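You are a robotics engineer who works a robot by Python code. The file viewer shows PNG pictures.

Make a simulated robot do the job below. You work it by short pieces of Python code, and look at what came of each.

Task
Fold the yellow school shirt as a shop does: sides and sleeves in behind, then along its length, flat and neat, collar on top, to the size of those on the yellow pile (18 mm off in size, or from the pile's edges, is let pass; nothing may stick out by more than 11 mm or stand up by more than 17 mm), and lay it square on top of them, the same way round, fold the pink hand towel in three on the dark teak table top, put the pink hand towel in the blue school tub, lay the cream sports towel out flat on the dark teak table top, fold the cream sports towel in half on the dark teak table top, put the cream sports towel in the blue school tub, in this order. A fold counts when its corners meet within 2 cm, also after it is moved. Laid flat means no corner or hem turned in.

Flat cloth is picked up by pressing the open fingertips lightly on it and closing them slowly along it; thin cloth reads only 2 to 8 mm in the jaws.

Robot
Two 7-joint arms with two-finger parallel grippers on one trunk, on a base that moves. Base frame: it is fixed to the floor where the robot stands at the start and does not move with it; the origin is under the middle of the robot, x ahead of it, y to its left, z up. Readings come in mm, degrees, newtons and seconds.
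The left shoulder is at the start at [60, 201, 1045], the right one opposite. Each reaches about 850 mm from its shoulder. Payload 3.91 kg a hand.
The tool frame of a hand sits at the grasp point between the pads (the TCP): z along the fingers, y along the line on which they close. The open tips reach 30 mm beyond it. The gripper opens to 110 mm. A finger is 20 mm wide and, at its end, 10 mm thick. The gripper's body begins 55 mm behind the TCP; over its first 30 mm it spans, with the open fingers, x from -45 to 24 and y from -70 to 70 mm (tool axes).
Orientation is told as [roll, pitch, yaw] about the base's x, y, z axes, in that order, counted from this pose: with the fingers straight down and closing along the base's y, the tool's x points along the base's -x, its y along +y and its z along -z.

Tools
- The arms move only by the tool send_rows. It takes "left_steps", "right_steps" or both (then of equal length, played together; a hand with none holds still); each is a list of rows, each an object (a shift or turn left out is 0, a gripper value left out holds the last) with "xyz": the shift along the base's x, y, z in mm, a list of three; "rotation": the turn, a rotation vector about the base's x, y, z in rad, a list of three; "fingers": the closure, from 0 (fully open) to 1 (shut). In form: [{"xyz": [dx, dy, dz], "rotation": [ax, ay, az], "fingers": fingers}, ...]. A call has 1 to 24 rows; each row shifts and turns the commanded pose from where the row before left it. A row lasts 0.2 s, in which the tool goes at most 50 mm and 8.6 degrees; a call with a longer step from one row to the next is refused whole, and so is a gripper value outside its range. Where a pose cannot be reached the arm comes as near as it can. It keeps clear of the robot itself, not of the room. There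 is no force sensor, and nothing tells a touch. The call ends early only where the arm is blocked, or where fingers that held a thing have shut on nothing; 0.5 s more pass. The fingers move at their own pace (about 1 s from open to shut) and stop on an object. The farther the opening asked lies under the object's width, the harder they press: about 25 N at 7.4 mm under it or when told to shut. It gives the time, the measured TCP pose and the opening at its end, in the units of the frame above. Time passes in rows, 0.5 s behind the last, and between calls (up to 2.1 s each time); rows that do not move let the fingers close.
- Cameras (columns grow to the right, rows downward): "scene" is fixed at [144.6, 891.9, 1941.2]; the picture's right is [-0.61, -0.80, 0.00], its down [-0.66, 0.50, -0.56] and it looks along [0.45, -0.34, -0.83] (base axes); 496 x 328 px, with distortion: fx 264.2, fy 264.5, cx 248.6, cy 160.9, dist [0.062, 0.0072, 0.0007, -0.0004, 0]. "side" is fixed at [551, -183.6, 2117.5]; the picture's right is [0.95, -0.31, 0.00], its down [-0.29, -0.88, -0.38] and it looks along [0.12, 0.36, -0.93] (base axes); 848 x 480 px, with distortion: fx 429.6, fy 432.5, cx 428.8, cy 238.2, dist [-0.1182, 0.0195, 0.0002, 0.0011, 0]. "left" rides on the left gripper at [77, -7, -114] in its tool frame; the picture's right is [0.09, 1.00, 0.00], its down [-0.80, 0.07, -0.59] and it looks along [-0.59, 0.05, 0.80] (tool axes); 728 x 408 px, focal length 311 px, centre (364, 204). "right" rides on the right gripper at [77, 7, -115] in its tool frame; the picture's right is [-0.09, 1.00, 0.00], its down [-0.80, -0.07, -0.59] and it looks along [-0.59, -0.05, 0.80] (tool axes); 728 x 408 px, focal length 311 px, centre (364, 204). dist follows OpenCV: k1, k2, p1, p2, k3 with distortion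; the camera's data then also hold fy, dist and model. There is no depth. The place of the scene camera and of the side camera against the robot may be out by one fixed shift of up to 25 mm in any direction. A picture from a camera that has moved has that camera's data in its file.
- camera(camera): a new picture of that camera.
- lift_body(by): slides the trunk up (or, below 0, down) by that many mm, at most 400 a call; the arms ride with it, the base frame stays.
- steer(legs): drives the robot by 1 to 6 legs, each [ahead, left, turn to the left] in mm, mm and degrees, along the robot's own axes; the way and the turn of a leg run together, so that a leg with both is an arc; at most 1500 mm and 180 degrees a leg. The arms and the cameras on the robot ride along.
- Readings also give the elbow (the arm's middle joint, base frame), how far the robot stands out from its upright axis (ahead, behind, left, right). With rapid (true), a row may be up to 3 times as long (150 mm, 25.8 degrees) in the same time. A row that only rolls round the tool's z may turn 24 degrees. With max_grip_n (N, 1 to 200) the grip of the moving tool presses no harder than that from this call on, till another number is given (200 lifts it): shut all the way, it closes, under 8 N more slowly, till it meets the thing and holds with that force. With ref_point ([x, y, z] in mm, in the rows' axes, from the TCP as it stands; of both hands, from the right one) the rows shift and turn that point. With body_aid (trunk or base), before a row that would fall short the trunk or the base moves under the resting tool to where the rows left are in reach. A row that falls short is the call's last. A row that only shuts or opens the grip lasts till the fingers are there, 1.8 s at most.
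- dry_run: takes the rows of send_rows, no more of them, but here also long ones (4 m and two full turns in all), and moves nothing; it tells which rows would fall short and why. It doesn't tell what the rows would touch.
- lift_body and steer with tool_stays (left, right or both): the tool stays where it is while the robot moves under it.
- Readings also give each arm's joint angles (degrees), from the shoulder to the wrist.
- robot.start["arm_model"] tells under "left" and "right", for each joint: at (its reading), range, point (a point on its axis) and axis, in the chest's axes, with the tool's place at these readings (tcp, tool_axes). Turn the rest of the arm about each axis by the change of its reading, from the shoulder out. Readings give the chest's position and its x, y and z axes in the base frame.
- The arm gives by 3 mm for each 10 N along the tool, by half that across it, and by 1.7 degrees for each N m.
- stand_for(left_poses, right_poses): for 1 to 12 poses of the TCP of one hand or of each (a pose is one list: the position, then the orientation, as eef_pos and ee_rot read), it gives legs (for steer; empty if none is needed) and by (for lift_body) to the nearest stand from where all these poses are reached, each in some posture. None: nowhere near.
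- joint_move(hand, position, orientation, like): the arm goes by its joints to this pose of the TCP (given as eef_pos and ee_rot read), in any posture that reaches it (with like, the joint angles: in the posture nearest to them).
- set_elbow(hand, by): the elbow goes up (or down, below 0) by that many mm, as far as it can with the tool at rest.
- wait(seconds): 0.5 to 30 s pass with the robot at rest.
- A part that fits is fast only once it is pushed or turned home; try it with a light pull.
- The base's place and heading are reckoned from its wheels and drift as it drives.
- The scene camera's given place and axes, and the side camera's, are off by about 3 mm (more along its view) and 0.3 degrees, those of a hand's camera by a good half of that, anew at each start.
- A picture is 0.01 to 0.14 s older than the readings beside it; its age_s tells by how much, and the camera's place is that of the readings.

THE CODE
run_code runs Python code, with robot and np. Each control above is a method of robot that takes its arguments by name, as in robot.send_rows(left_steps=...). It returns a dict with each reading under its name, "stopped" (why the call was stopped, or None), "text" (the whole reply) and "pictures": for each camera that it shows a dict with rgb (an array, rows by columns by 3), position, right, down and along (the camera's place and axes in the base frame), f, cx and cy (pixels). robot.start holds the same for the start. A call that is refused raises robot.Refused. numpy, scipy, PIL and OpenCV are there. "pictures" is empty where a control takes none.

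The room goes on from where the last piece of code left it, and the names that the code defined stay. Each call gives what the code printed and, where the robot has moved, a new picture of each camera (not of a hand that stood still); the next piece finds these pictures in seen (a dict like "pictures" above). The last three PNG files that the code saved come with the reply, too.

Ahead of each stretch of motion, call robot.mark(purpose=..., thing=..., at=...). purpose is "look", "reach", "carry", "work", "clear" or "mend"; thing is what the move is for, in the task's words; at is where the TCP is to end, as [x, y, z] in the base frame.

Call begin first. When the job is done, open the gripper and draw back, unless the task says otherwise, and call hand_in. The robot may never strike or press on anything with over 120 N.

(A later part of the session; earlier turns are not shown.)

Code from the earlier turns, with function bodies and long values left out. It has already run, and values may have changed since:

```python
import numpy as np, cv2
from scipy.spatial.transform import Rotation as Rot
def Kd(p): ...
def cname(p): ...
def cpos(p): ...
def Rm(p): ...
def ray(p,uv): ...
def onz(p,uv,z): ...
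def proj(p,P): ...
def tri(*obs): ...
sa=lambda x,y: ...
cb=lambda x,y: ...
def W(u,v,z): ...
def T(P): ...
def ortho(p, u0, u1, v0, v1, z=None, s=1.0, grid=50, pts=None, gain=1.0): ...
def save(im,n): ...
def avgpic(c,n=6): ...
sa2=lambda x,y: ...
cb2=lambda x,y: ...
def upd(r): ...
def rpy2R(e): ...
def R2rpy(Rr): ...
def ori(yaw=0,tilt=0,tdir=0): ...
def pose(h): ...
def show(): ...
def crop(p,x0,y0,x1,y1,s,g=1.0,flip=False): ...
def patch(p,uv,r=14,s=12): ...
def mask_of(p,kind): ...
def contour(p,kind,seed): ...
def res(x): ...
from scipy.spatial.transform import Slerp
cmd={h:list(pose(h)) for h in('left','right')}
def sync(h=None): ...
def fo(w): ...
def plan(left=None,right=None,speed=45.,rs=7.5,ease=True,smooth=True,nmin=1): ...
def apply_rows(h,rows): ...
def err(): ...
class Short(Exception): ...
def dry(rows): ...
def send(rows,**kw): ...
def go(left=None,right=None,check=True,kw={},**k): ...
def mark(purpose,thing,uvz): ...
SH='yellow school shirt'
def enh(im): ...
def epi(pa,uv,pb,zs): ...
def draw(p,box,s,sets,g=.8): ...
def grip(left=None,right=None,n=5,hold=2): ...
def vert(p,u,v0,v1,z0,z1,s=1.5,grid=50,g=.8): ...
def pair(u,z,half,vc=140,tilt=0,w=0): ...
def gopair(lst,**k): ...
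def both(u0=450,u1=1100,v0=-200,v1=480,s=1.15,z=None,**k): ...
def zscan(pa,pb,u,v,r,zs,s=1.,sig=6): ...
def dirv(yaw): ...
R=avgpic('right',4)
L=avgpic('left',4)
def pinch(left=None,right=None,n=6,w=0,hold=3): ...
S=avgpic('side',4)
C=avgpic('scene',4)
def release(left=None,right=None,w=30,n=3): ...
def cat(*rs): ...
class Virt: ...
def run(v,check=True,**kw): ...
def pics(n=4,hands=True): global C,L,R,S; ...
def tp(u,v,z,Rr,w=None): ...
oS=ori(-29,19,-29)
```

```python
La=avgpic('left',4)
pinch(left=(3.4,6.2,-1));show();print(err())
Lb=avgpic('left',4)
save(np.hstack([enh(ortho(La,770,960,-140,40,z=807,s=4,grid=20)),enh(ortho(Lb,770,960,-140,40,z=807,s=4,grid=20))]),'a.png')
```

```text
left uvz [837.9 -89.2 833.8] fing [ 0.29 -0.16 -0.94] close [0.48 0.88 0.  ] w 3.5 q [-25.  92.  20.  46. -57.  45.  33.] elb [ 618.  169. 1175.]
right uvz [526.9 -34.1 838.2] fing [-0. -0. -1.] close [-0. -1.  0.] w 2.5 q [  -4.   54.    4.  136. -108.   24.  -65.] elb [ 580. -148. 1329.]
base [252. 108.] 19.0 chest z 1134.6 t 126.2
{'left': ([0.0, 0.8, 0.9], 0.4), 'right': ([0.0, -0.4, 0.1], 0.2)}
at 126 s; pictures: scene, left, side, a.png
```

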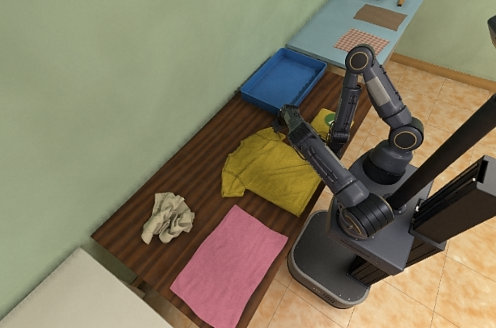

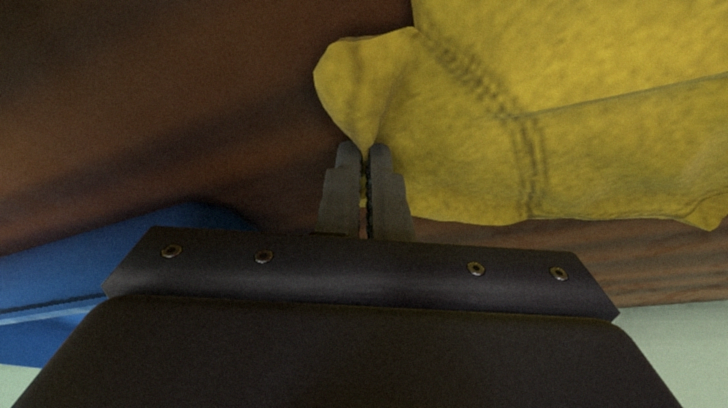

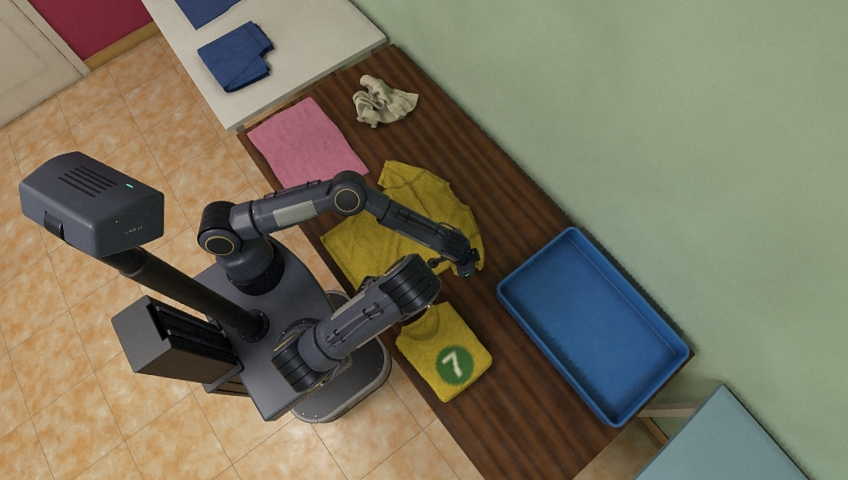

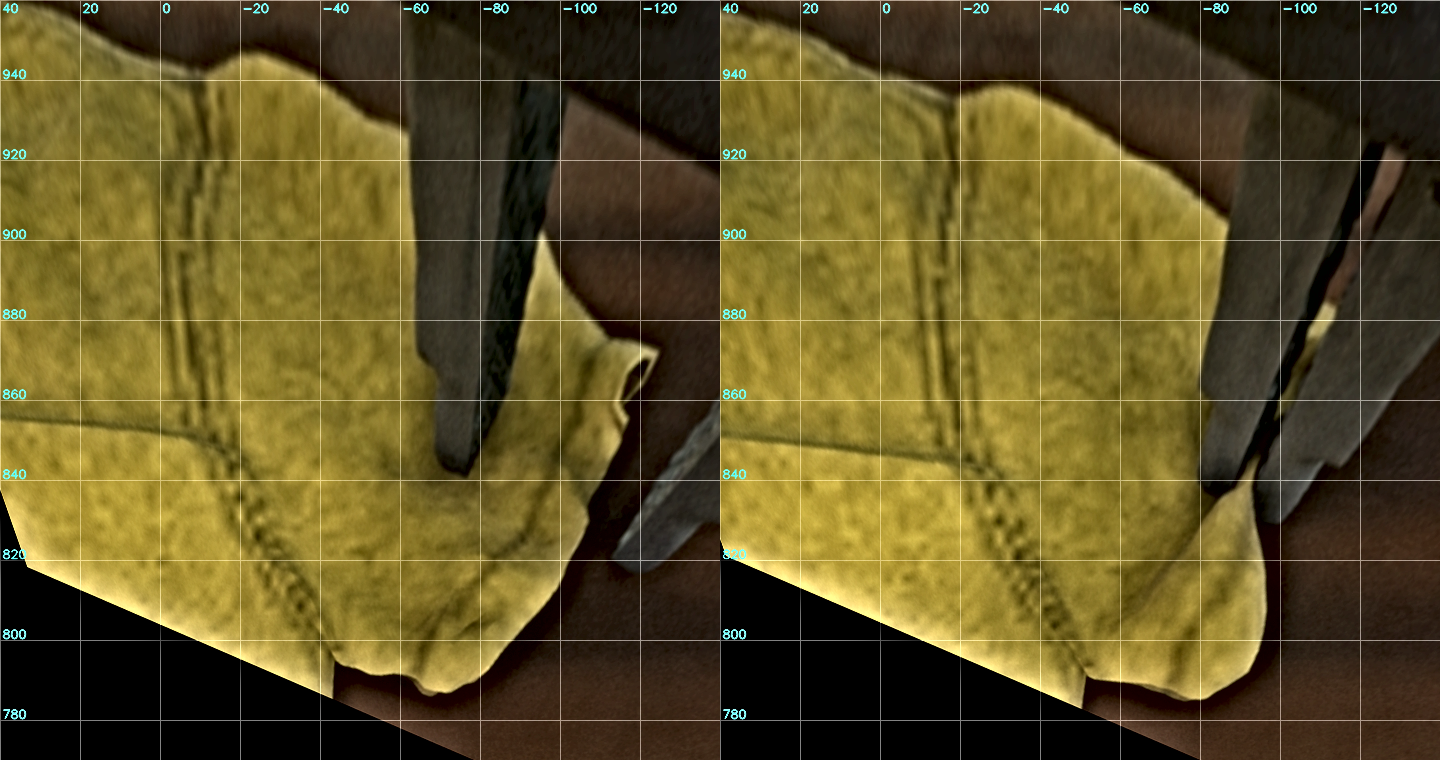

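```python
Sp,Cp=S,C
pics(6,False)
def ymask(p,u0,u1,v0,v1,z,s):
    im=ortho(p,u0,u1,v0,v1,z=z,s=s,grid=0).astype(float)
    return im[...,1]-im[...,2]   # yellow score
def edge_v(p,u,va,vb,z=806,thr=None,score=None):
    """first crossing into yellow going from va to vb at given u"""
    vs=np.linspace(va,vb,int(abs(vb-va)*4)+1)
    out=[]
    P=np.array([[W(u+du,v,z) for v in vs] for du in(-3,0,3)]);uv=proj(p,P.reshape(-1,3)).reshape(3,-1,2).astype(np.float32)
    im=cv2.remap(p['rgb'],uv[...,0],uv[...,1],cv2.INTER_LINEAR).astype(float).mean(0);g=im[:,1] if score is None else score(im)
    t=(np.percentile(g,10)+np.percentile(g,90))/2;i=np.argmax(g>t);return round(float(vs[i]),1)
def edge_u(p,v,ua,ub,z=806,score=None):
    us=np.linspace(ua,ub,int(abs(ub-ua)*4)+1)
    P=np.array([[W(u,v+dv,z) for u in us] for dv in(-3,0,3)]);uv=proj(p,P.reshape(-1,3)).reshape(3,-1,2).astype(np.float32)
    im=cv2.remap(p['rgb'],uv[...,0],uv[...,1],cv2.INTER_LINEAR).astype(float).mean(0);g=im[:,1] if score is None else score(im)
    t=(np.percentile(g,10)+np.percentile(g,90))/2;i=np.argmax(g>t);return round(float(us[i]),1)
for u in (530,600,680,760): print(u,[edge_v(p,u,330,260) for p in(Sp,S,Cp,C)],[edge_v(p,u,-70,-10) for p in(Cp,)])
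save(both(u0=700,u1=1020,v0=-140,v1=420,s=1.4),'a.png')
```

```text
530 [289.8, 289.5, 286.8, 286.8] [-70.0]
600 [291.5, 291.5, 288.8, 289.2] [-59.8]
680 [297.0, 315.2, 292.2, 292.8] [-38.0]
760 [328.0, 330.0, 293.5, 294.0] [-37.2]
at 126 s; pictures: a.png
```

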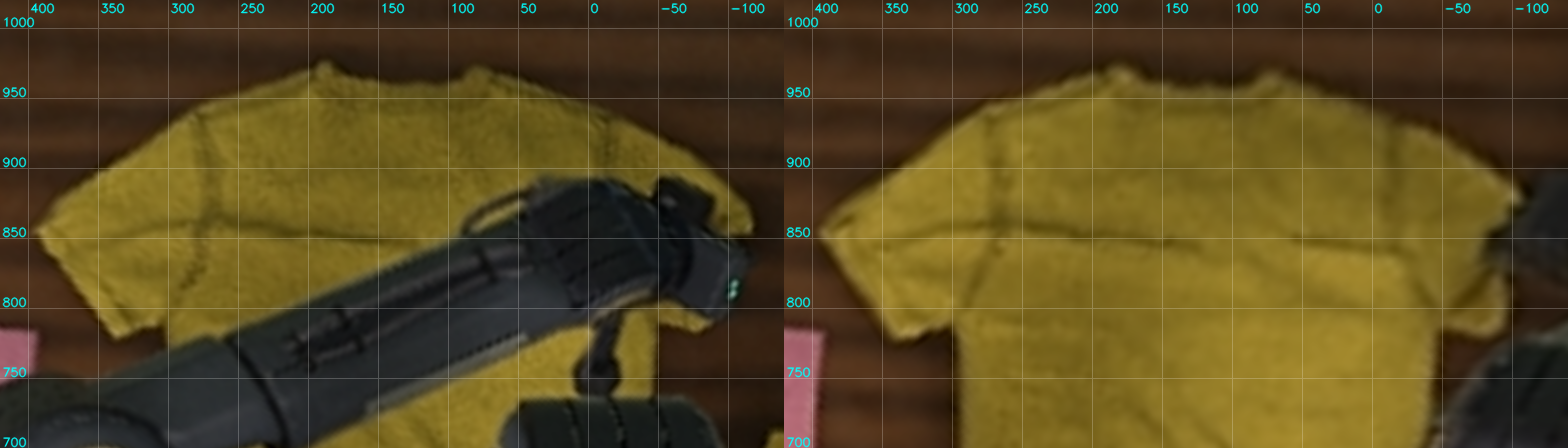

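```python
def tip(h):
    p,Rr=cmd[h]; return T(p+30*Rr[:,2])
def arc(p0,p1,R0_,R1_,n=8,z0=806,zend=813,mix=.55,hs=.97,w=0):
    p0=np.array(p0[:2],float);p1=np.array(p1[:2],float);r=np.linalg.norm(p1-p0)/2
    sl=Slerp([0,1],Rot.from_matrix([R0_,R1_]));out=[]
    for i in range(1,n+1):
        th=np.pi*i/n;t=(1-np.cos(th))/2
        hh=r*hs*(mix*np.sin(th)+(1-mix)*(1-abs(np.cos(th))))
        q=p0+(p1-p0)*t;out.append(tp(q[0],q[1],z0+(zend-z0)*i/n+hh,sl(i/n).as_matrix(),w))
    return out
print(tip('left'),tip('right'))
mark('work',SH,(842,156,843))
go(left=arc(tip('left'),(842,156),cmd['left'][1],ori(27)),right=arc(tip('right'),(526,86),cmd['right'][1],ori(180)),speed=20)
show();print(err());pics();save(both(),'a.png')
```

```text
[846.40065848 -94.79170322 804.49440534] [526.90660582 -33.70036693 808.09      ]
left uvz [842.6 157.5 842.7] fing [ 0.  0. -1.] close [-0.45  0.89  0.  ] w 3.4 q [ -4.  74.  14.  63. -42.  55.  65.] elb [ 637.  313. 1228.]
right uvz [525.4  86.4 843.6] fing [-0. -0. -1.] close [-0. -1.  0.] w 2.5 q [-24.  61.  10. 127. -83.  26. -66.] elb [ 578.  -37. 1330.]
base [252. 108.] 19.0 chest z 1134.0 t 131.3
{'left': ([0.6, 1.5, -0.3], 0.1), 'right': ([-0.6, 0.4, 0.6], 0.2)}
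at 132 s; pictures: scene, right, left, side, a.png
```

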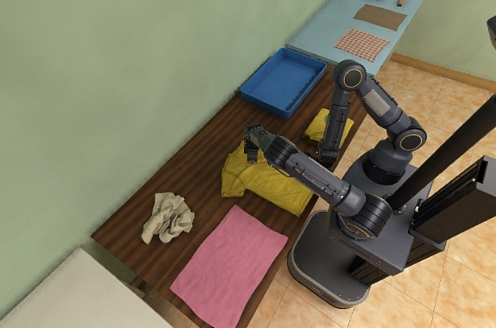

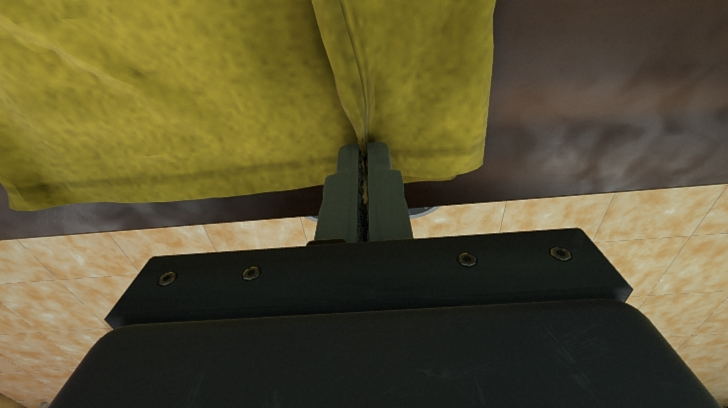

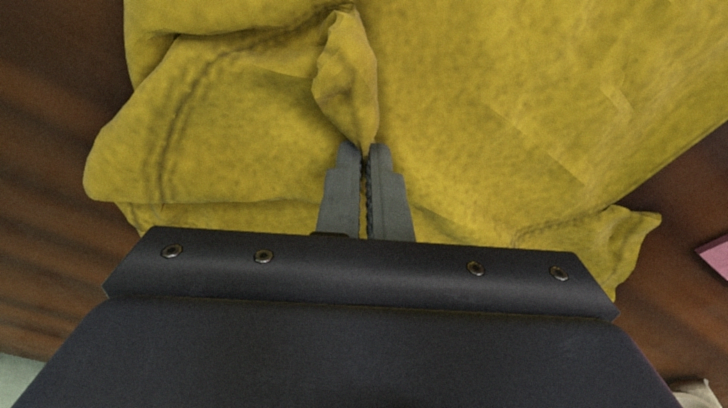

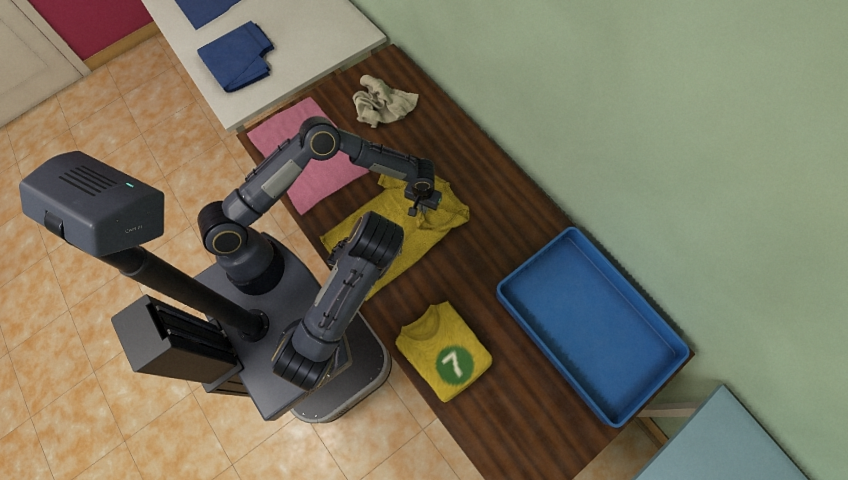

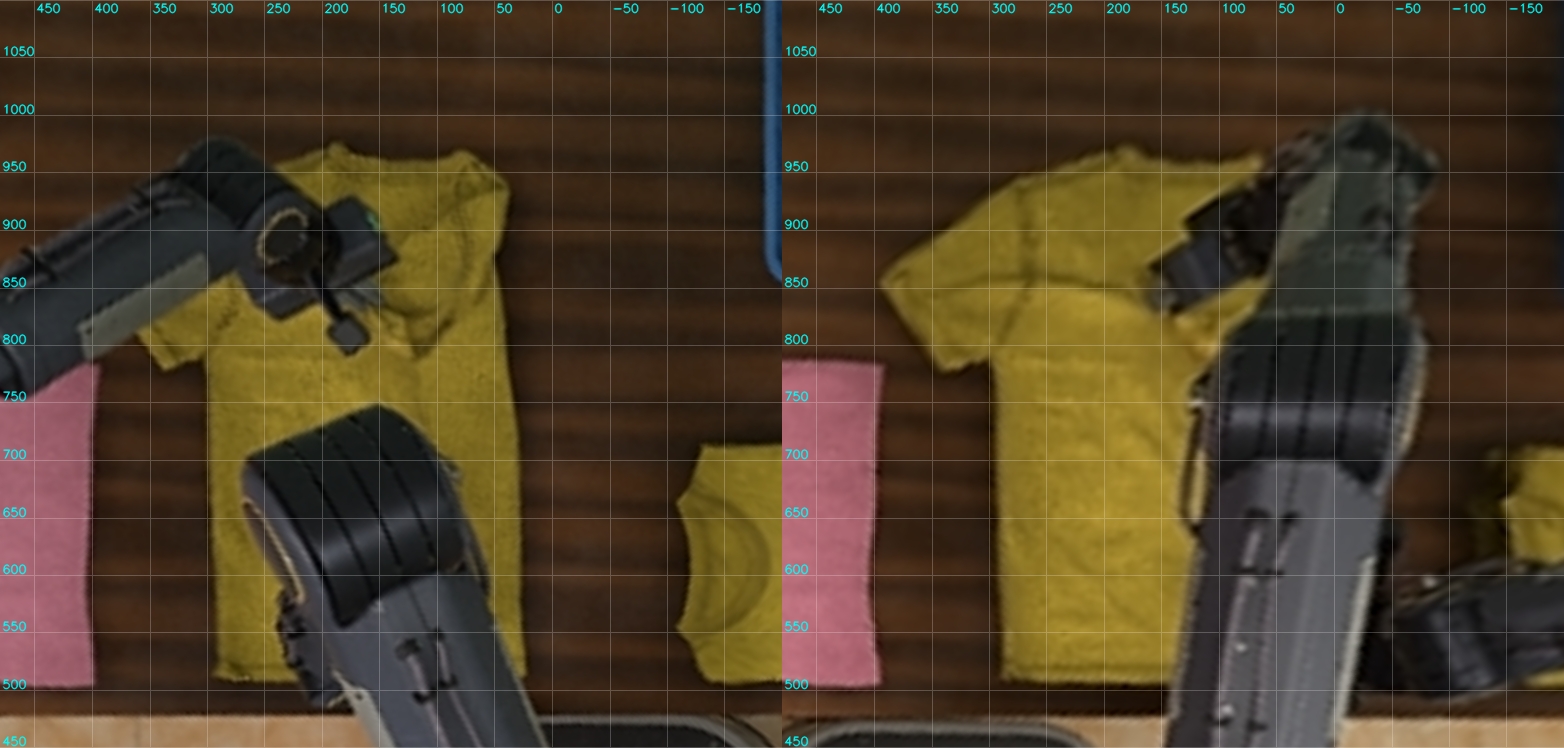

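```python
save(np.hstack([enh(ortho(L,740,1000,0,220,z=810,s=3.5,grid=20)),enh(ortho(S,740,1000,0,220,z=808,s=3.5,grid=20))]),'a.png')
save(enh(crop(L,70,0,420,250,4,.8)),'b.png')
```

```text
at 132 s; pictures: a.png, b.png
```

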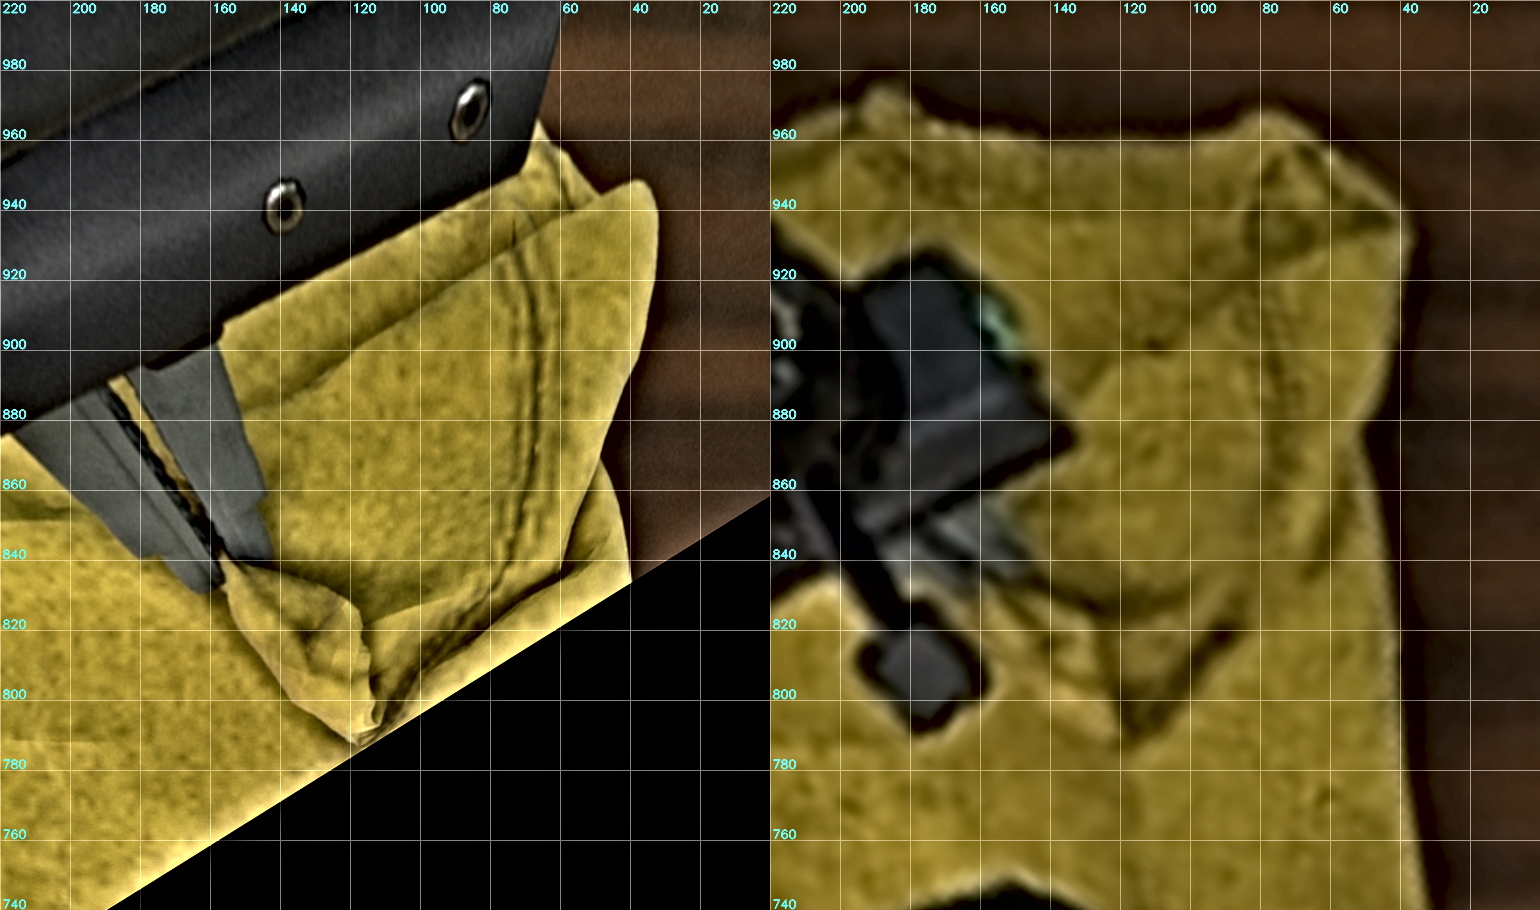

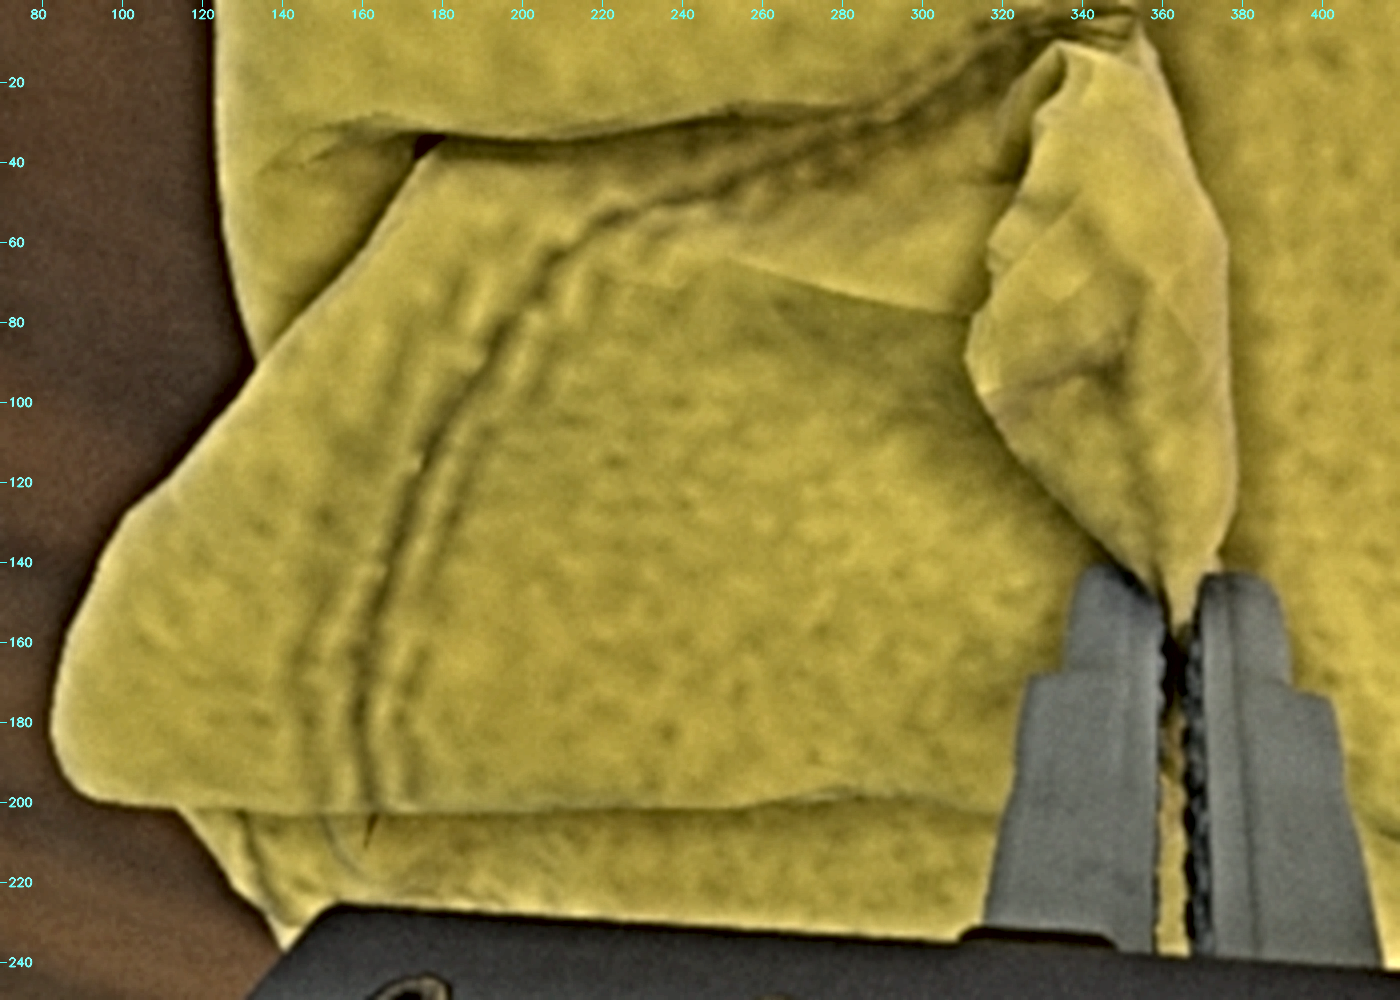

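```python
mark('clear',SH,(845,170,930))
with Virt() as v:
    v.add(plan(left=[((846,156,843),None,0)],right=[((525,86,843),None,0)],speed=10))
    v.add(release(left=(-6,12,1),right=(0,12,1),w=26,n=4))
    v.add(plan(left=[((838,176,875),None,26),((845,185,940),ori(10),50)],right=[((525,104,875),None,26),((535,150,940),None,50)],speed=35))
run(v);show();pics();save(both(),'a.png')
save(np.hstack([enh(ortho(L,740,1000,0,220,z=810,s=3.5,grid=20)),enh(ortho(S,740,1000,0,220,z=808,s=3.5,grid=20))]),'b.png')
```

```text
left uvz [844.7 186.7 939.8] fing [-0.  0. -1.] close [-0.17  0.98  0.  ] w 49.7 q [ -2.  63.  20.  66. -43.  64.  46.] elb [ 614.  351. 1281.]
right uvz [534.2 150.4 940.2] fing [ 0. -0. -1.] close [-0. -1.  0.] w 49.7 q [-24.  51.  27. 119. -56.  44. -85.] elb [ 549.  -66. 1370.]
base [252. 108.] 19.0 chest z 1134.2 t 134.3
at 134 s; pictures: scene, right, left, side, a.png, b.png
```

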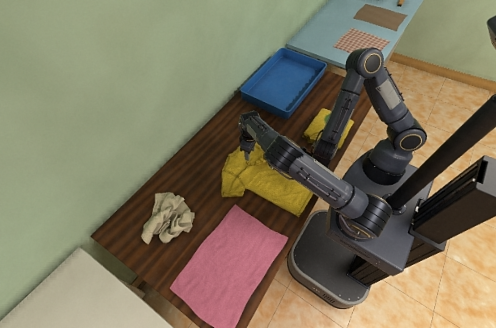

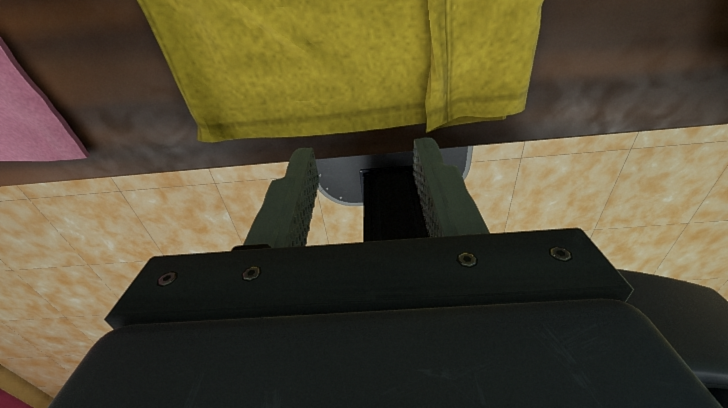

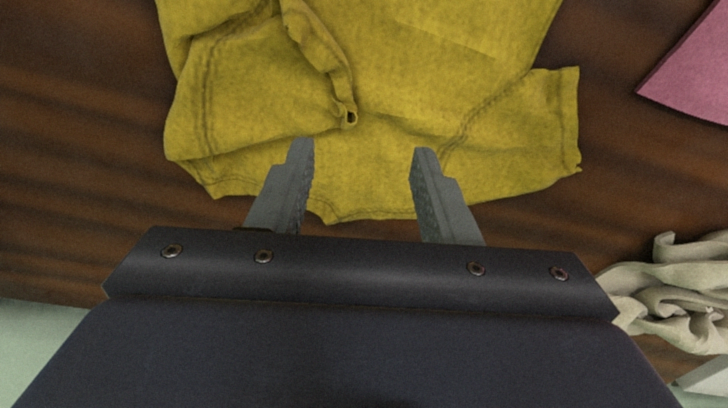

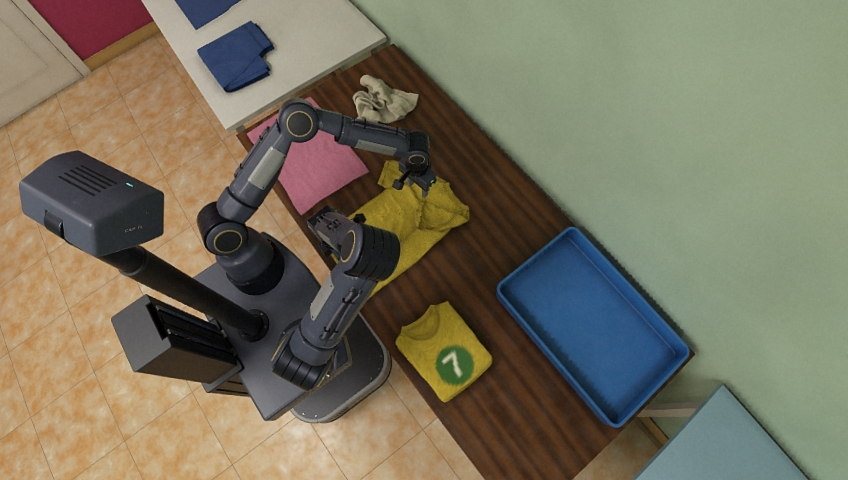

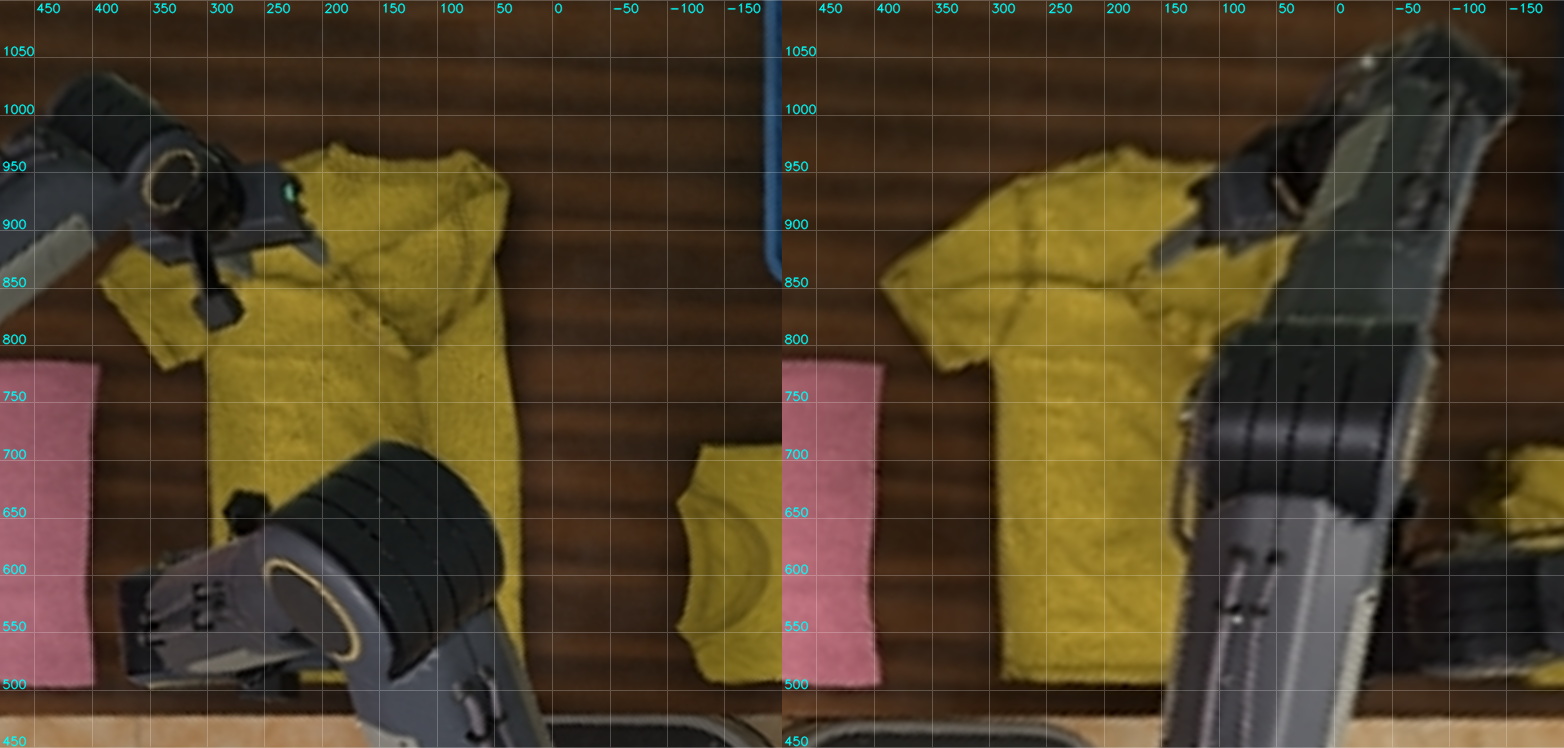

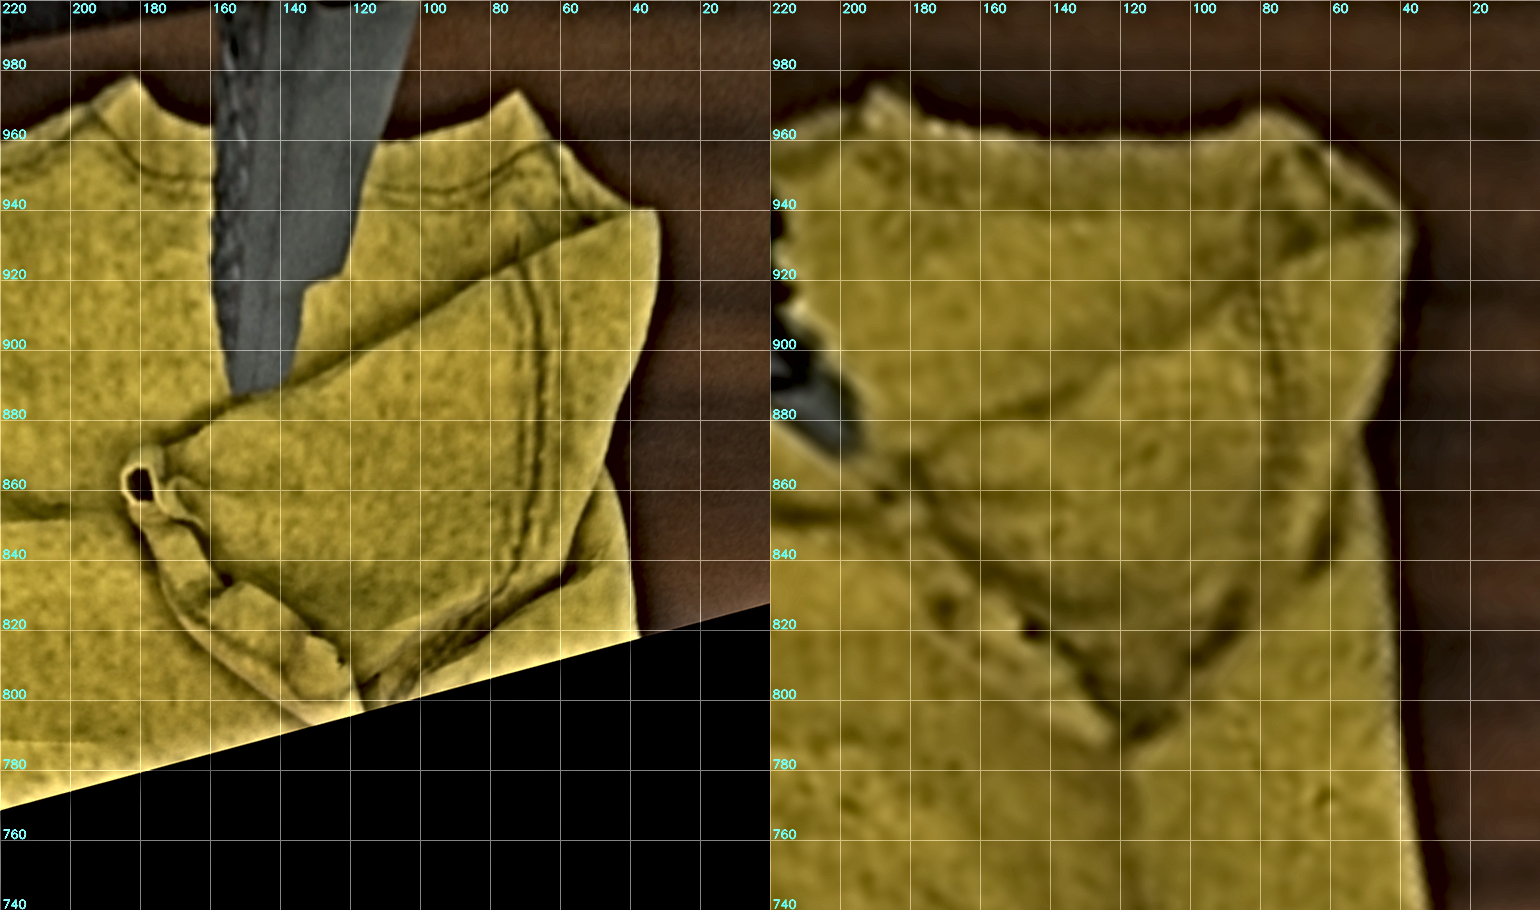

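```python
L6=L
zs=np.arange(798,845,1.)
for n,(u,v,r) in dict(curl=(825,155,22),curl2=(860,178,14),seam=(880,70,22),corner=(930,45,18),dart=(830,70,20),neck=(960,183,18),slv=(790,330,20)).items(): print(n,zscan(L6,S,u,v,r,zs,s=1.5,sig=8))
save(enh(crop(L6,150,0,420,215,5,.8)),'b.png')
save(enh(ortho(R,480,660,0,320,z=807,s=4,grid=20)),'a.png')
```

```text
curl (np.float64(822.0), 0.51)
curl2 (np.float64(828.0), 0.31)
seam (np.float64(821.0), 0.64)
corner (np.float64(816.0), 0.68)
dart (np.float64(819.0), 0.51)
neck (np.float64(815.0), 0.94)
slv (np.float64(798.0), 0.87)
at 134 s; pictures: b.png, a.png
```

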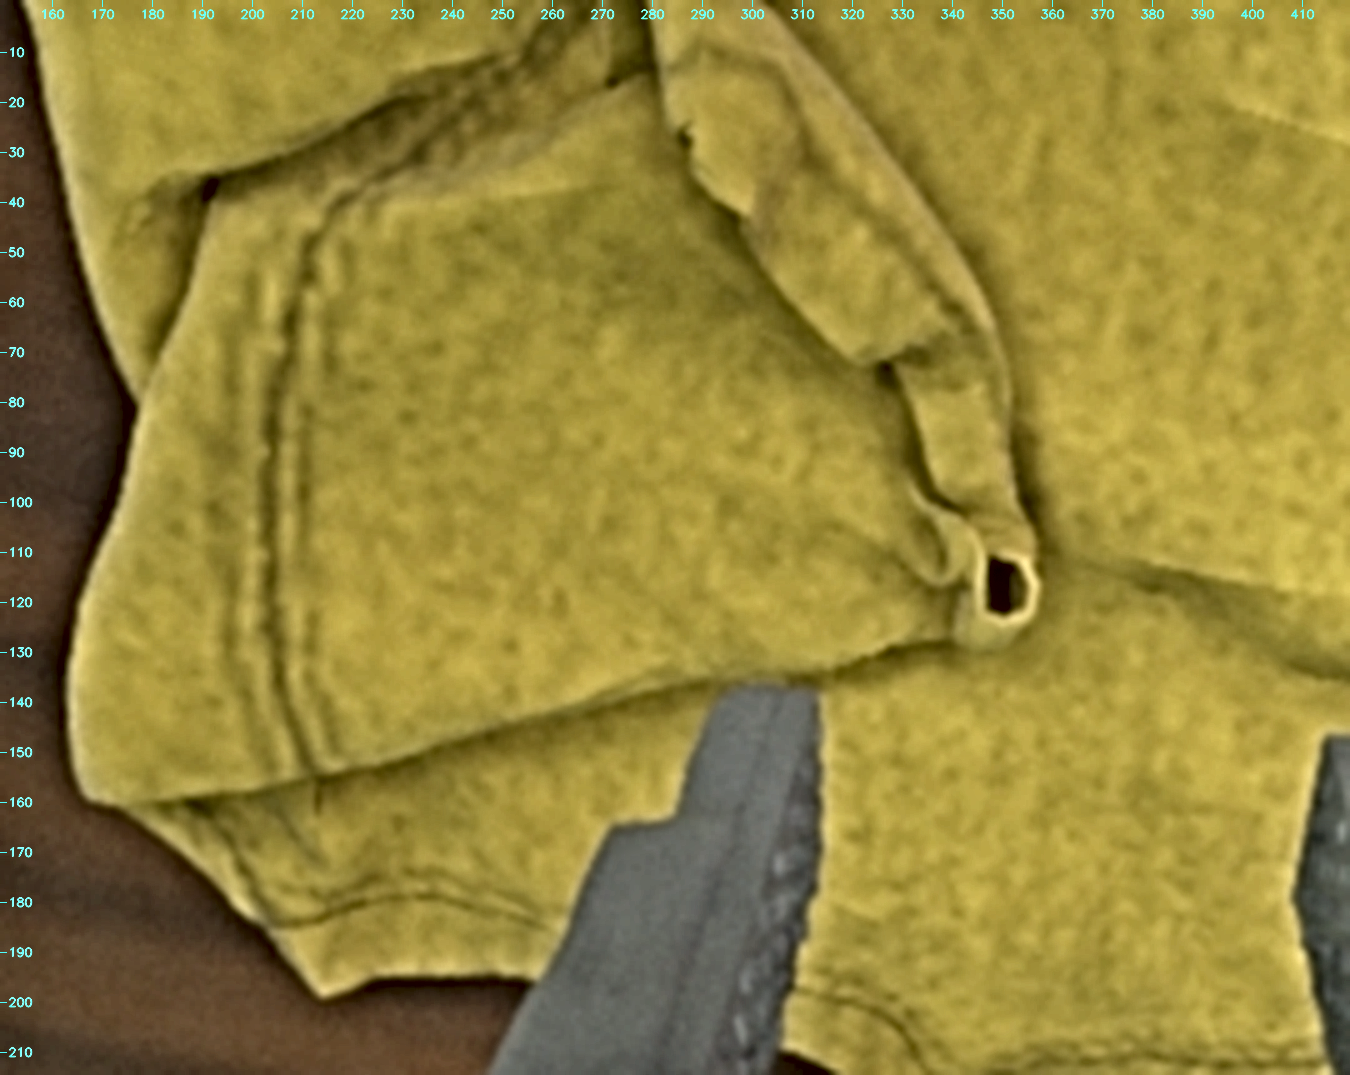

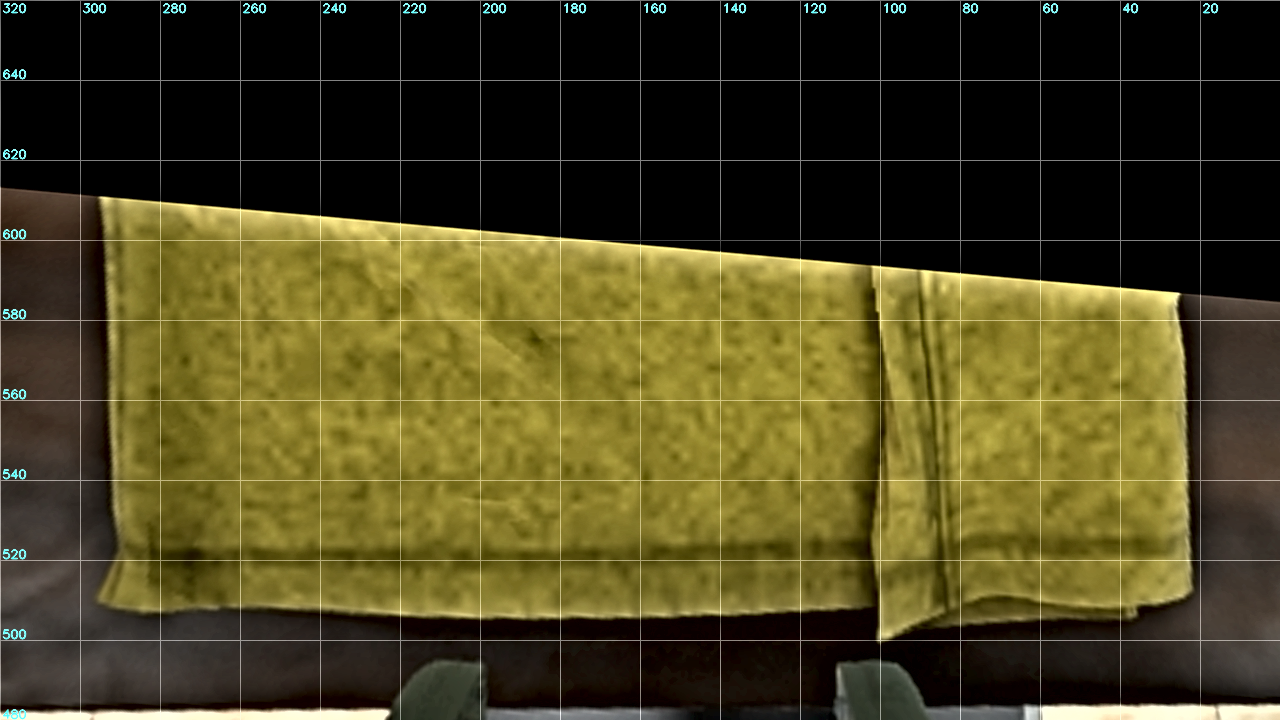

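```python
mark('work',SH,(806,184,843))
go(left=[((848,128,880),ori(-48),22),((846,131,846),ori(-50),22),((828,154,844),None,22),((803,186,843),None,22),((800,190,900),None,22)],
   right=[((545,80,900),ori(180),10),((548,52,870),None,2),((548,50,860),None,2),((548,50,848),None,2),((548,50,838),None,2)],speed=20)
show();print(err());pics()
save(np.hstack([enh(ortho(L,740,1000,0,220,z=812,s=3.5,grid=20)),enh(ortho(S,740,1000,0,220,z=810,s=3.5,grid=20))]),'b.png')
```

```text
left uvz [800.2 191.4 899.5] fing [ 0.  0. -1.] close [0.76 0.65 0.  ] w 20.5 q [  5.  63.  27.  80. -54.  58.  -3.] elb [ 614.  384. 1269.]
right uvz [547.8  50.2 838.1] fing [-0.01  0.   -1.  ] close [-0. -1. -0.] w 0.0 q [-17.  59.   8. 127. -86.  25. -73.] elb [ 587.  -77. 1326.]
base [252. 108.] 19.0 chest z 1134.8 t 138.4
{'left': ([0.2, 1.4, -0.5], 0.3), 'right': ([-0.2, 0.2, 0.1], 0.3)}
at 138 s; pictures: scene, right, left, side, b.png
```

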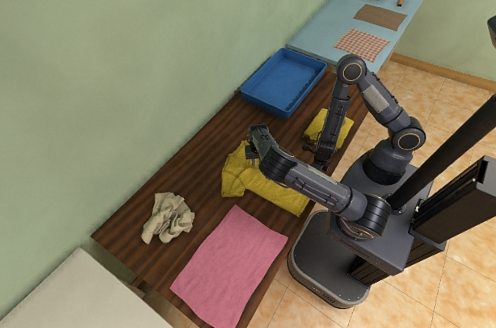

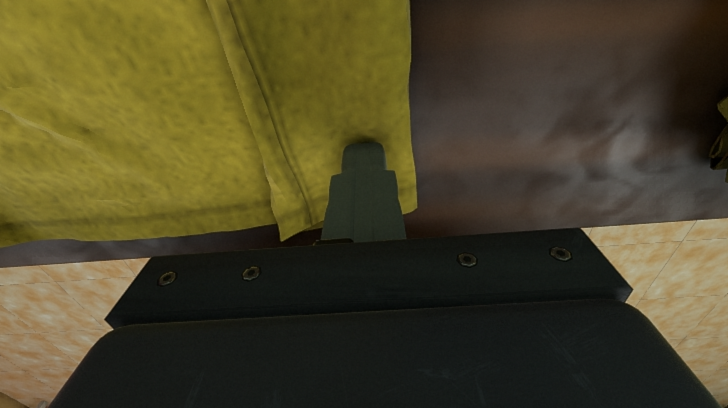

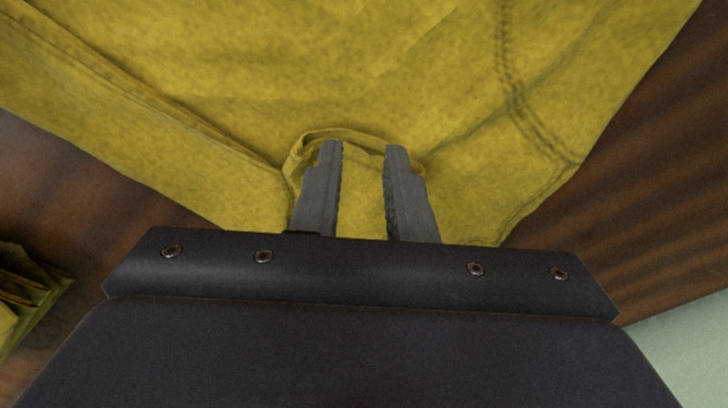

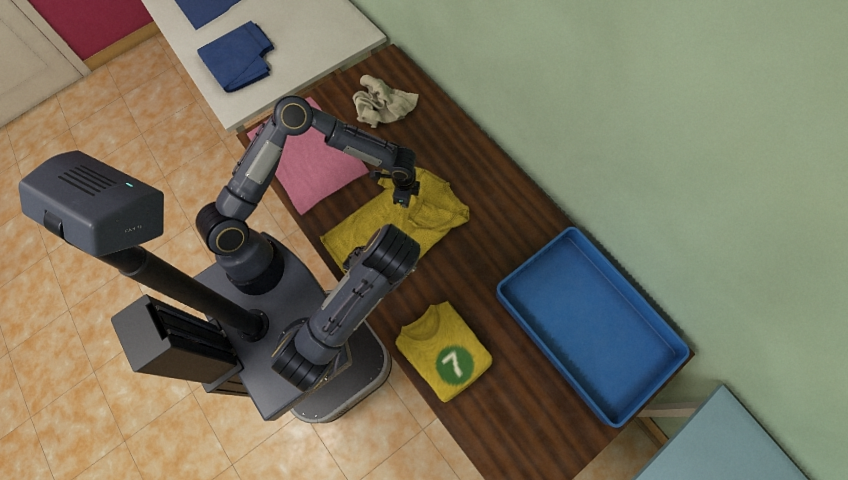

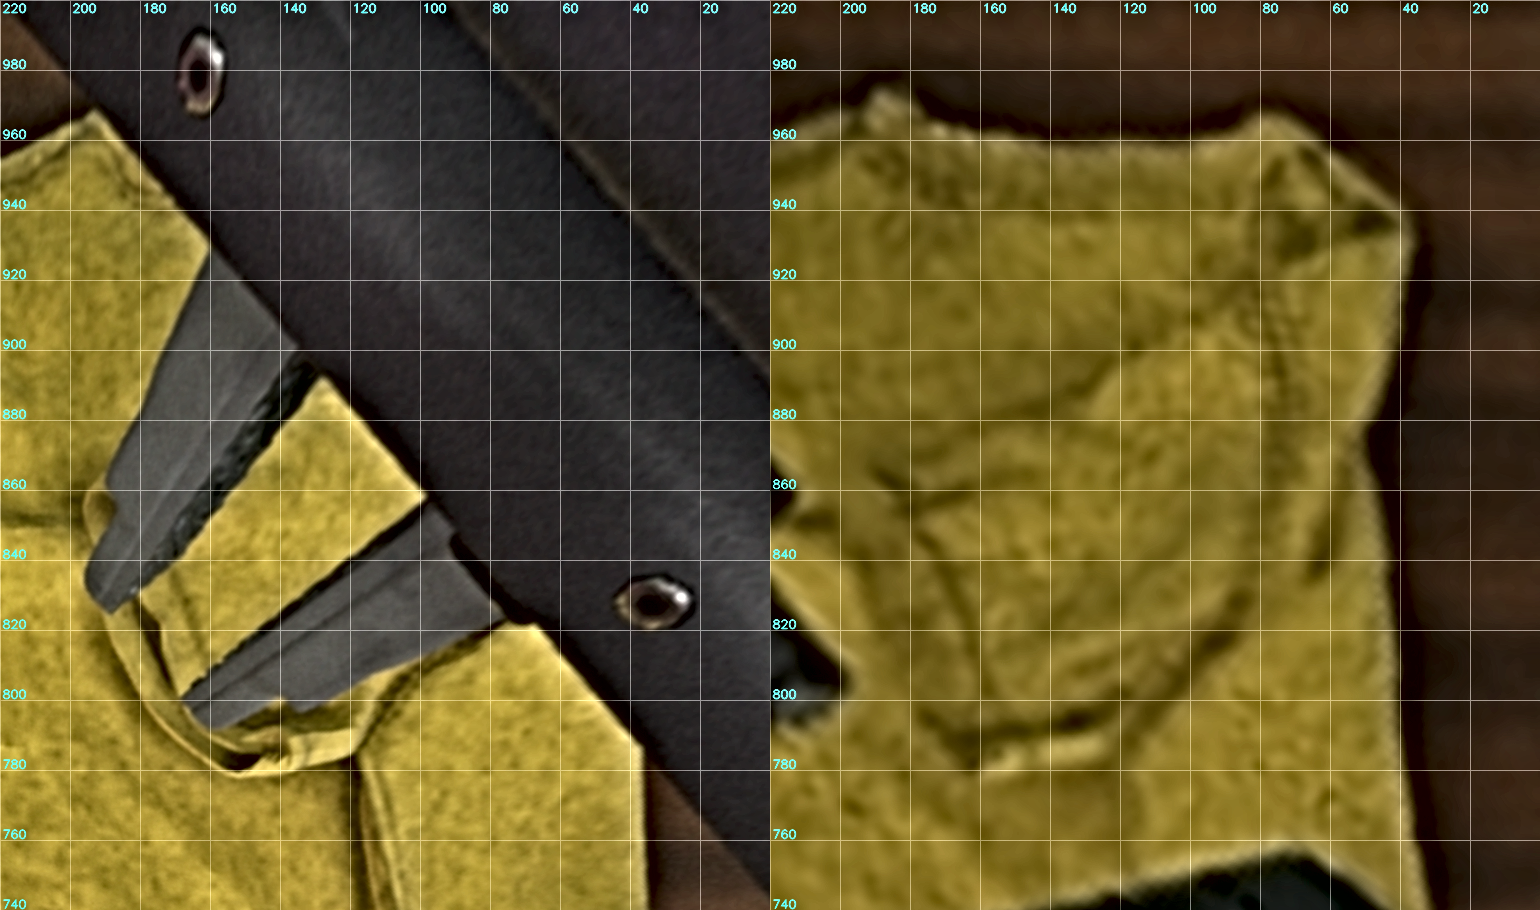

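```python
mark('work',SH,(905,58,836))
go(left=[((812,146,862),ori(-20),12),((805,141,843),ori(-5),12),((770,143,842),None,12),((775,135,875),None,12),((895,62,880),ori(-5,8,-20),4),((900,60,836.5),None,4)],
   right=[((548,50,835.5),None,2)]*6,speed=24)
show();print(err())
```

```text
left uvz [900.9  61.5 837.7] fing [ 0.13 -0.05 -0.99] close [ 0.09  1.   -0.03] w 3.2 q [-12.  89.  20.  38. -47.  59.  33.] elb [ 643.  242. 1167.]
right uvz [548.   49.5 835.7] fing [-0.01  0.   -1.  ] close [-0. -1. -0.] w 0.0 q [-17.  60.   7. 127. -86.  25. -72.] elb [ 587.  -76. 1324.]
base [252. 108.] 19.1 chest z 1134.4 t 142.5
{'left': ([0.9, 1.5, 1.2], 0.2), 'right': ([-0.1, -0.5, 0.2], 0.3)}
at 143 s; pictures: scene, left, side
```

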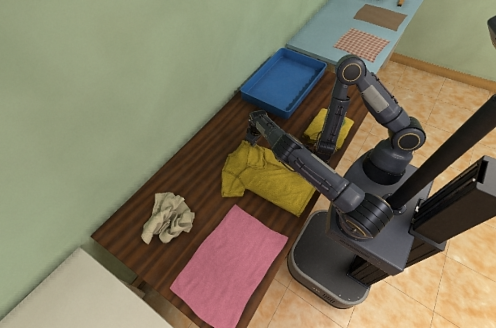

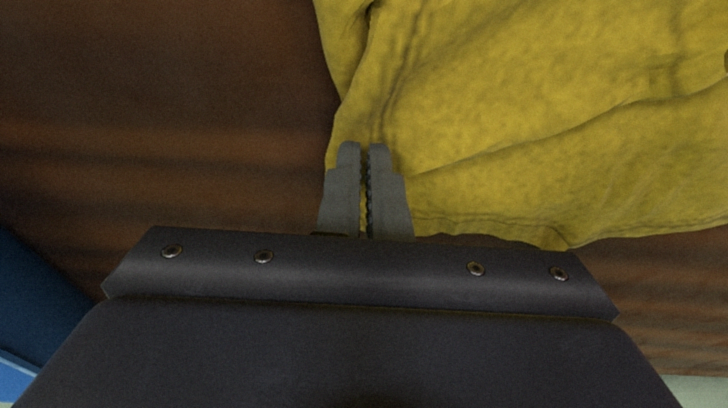

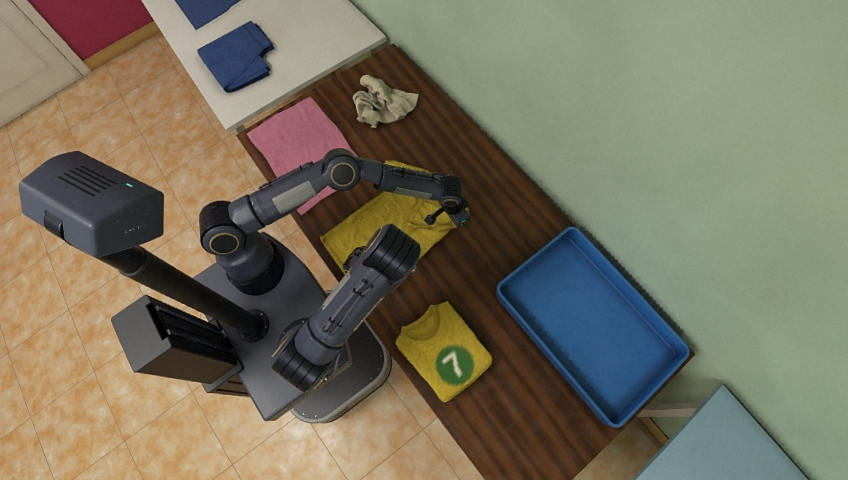

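```python
mark('work',SH,(911,56,837))
go(left=[((900,60,837),None,4),((911,56,837),None,4)],right=[((548,50,834),None,2),((548,50,834),None,2)],speed=3,check=False)
show();print(err());pics()
save(np.hstack([enh(ortho(L,780,1000,0,220,z=812,s=3.5,grid=20)),enh(ortho(C,780,1000,0,220,z=810,s=3.5,grid=20))]),'b.png')
```

```text
left uvz [911.1  57.5 837.7] fing [ 0.13 -0.05 -0.99] close [ 0.09  1.   -0.03] w 3.0 q [-13.  92.  21.  31. -46.  62.  30.] elb [ 641.  231. 1152.]
right uvz [547.6  49.8 834.9] fing [-0.01  0.   -1.  ] close [-0. -1. -0.] w 0.0 q [-17.  60.   7. 127. -86.  25. -72.] elb [ 588.  -75. 1324.]
base [252. 108.] 19.0 chest z 1134.4 t 144.1
{'left': ([0.1, 1.4, 0.7], 0.2), 'right': ([-0.4, -0.2, 0.9], 0.3)}
at 144 s; pictures: scene, left, side, b.png
```

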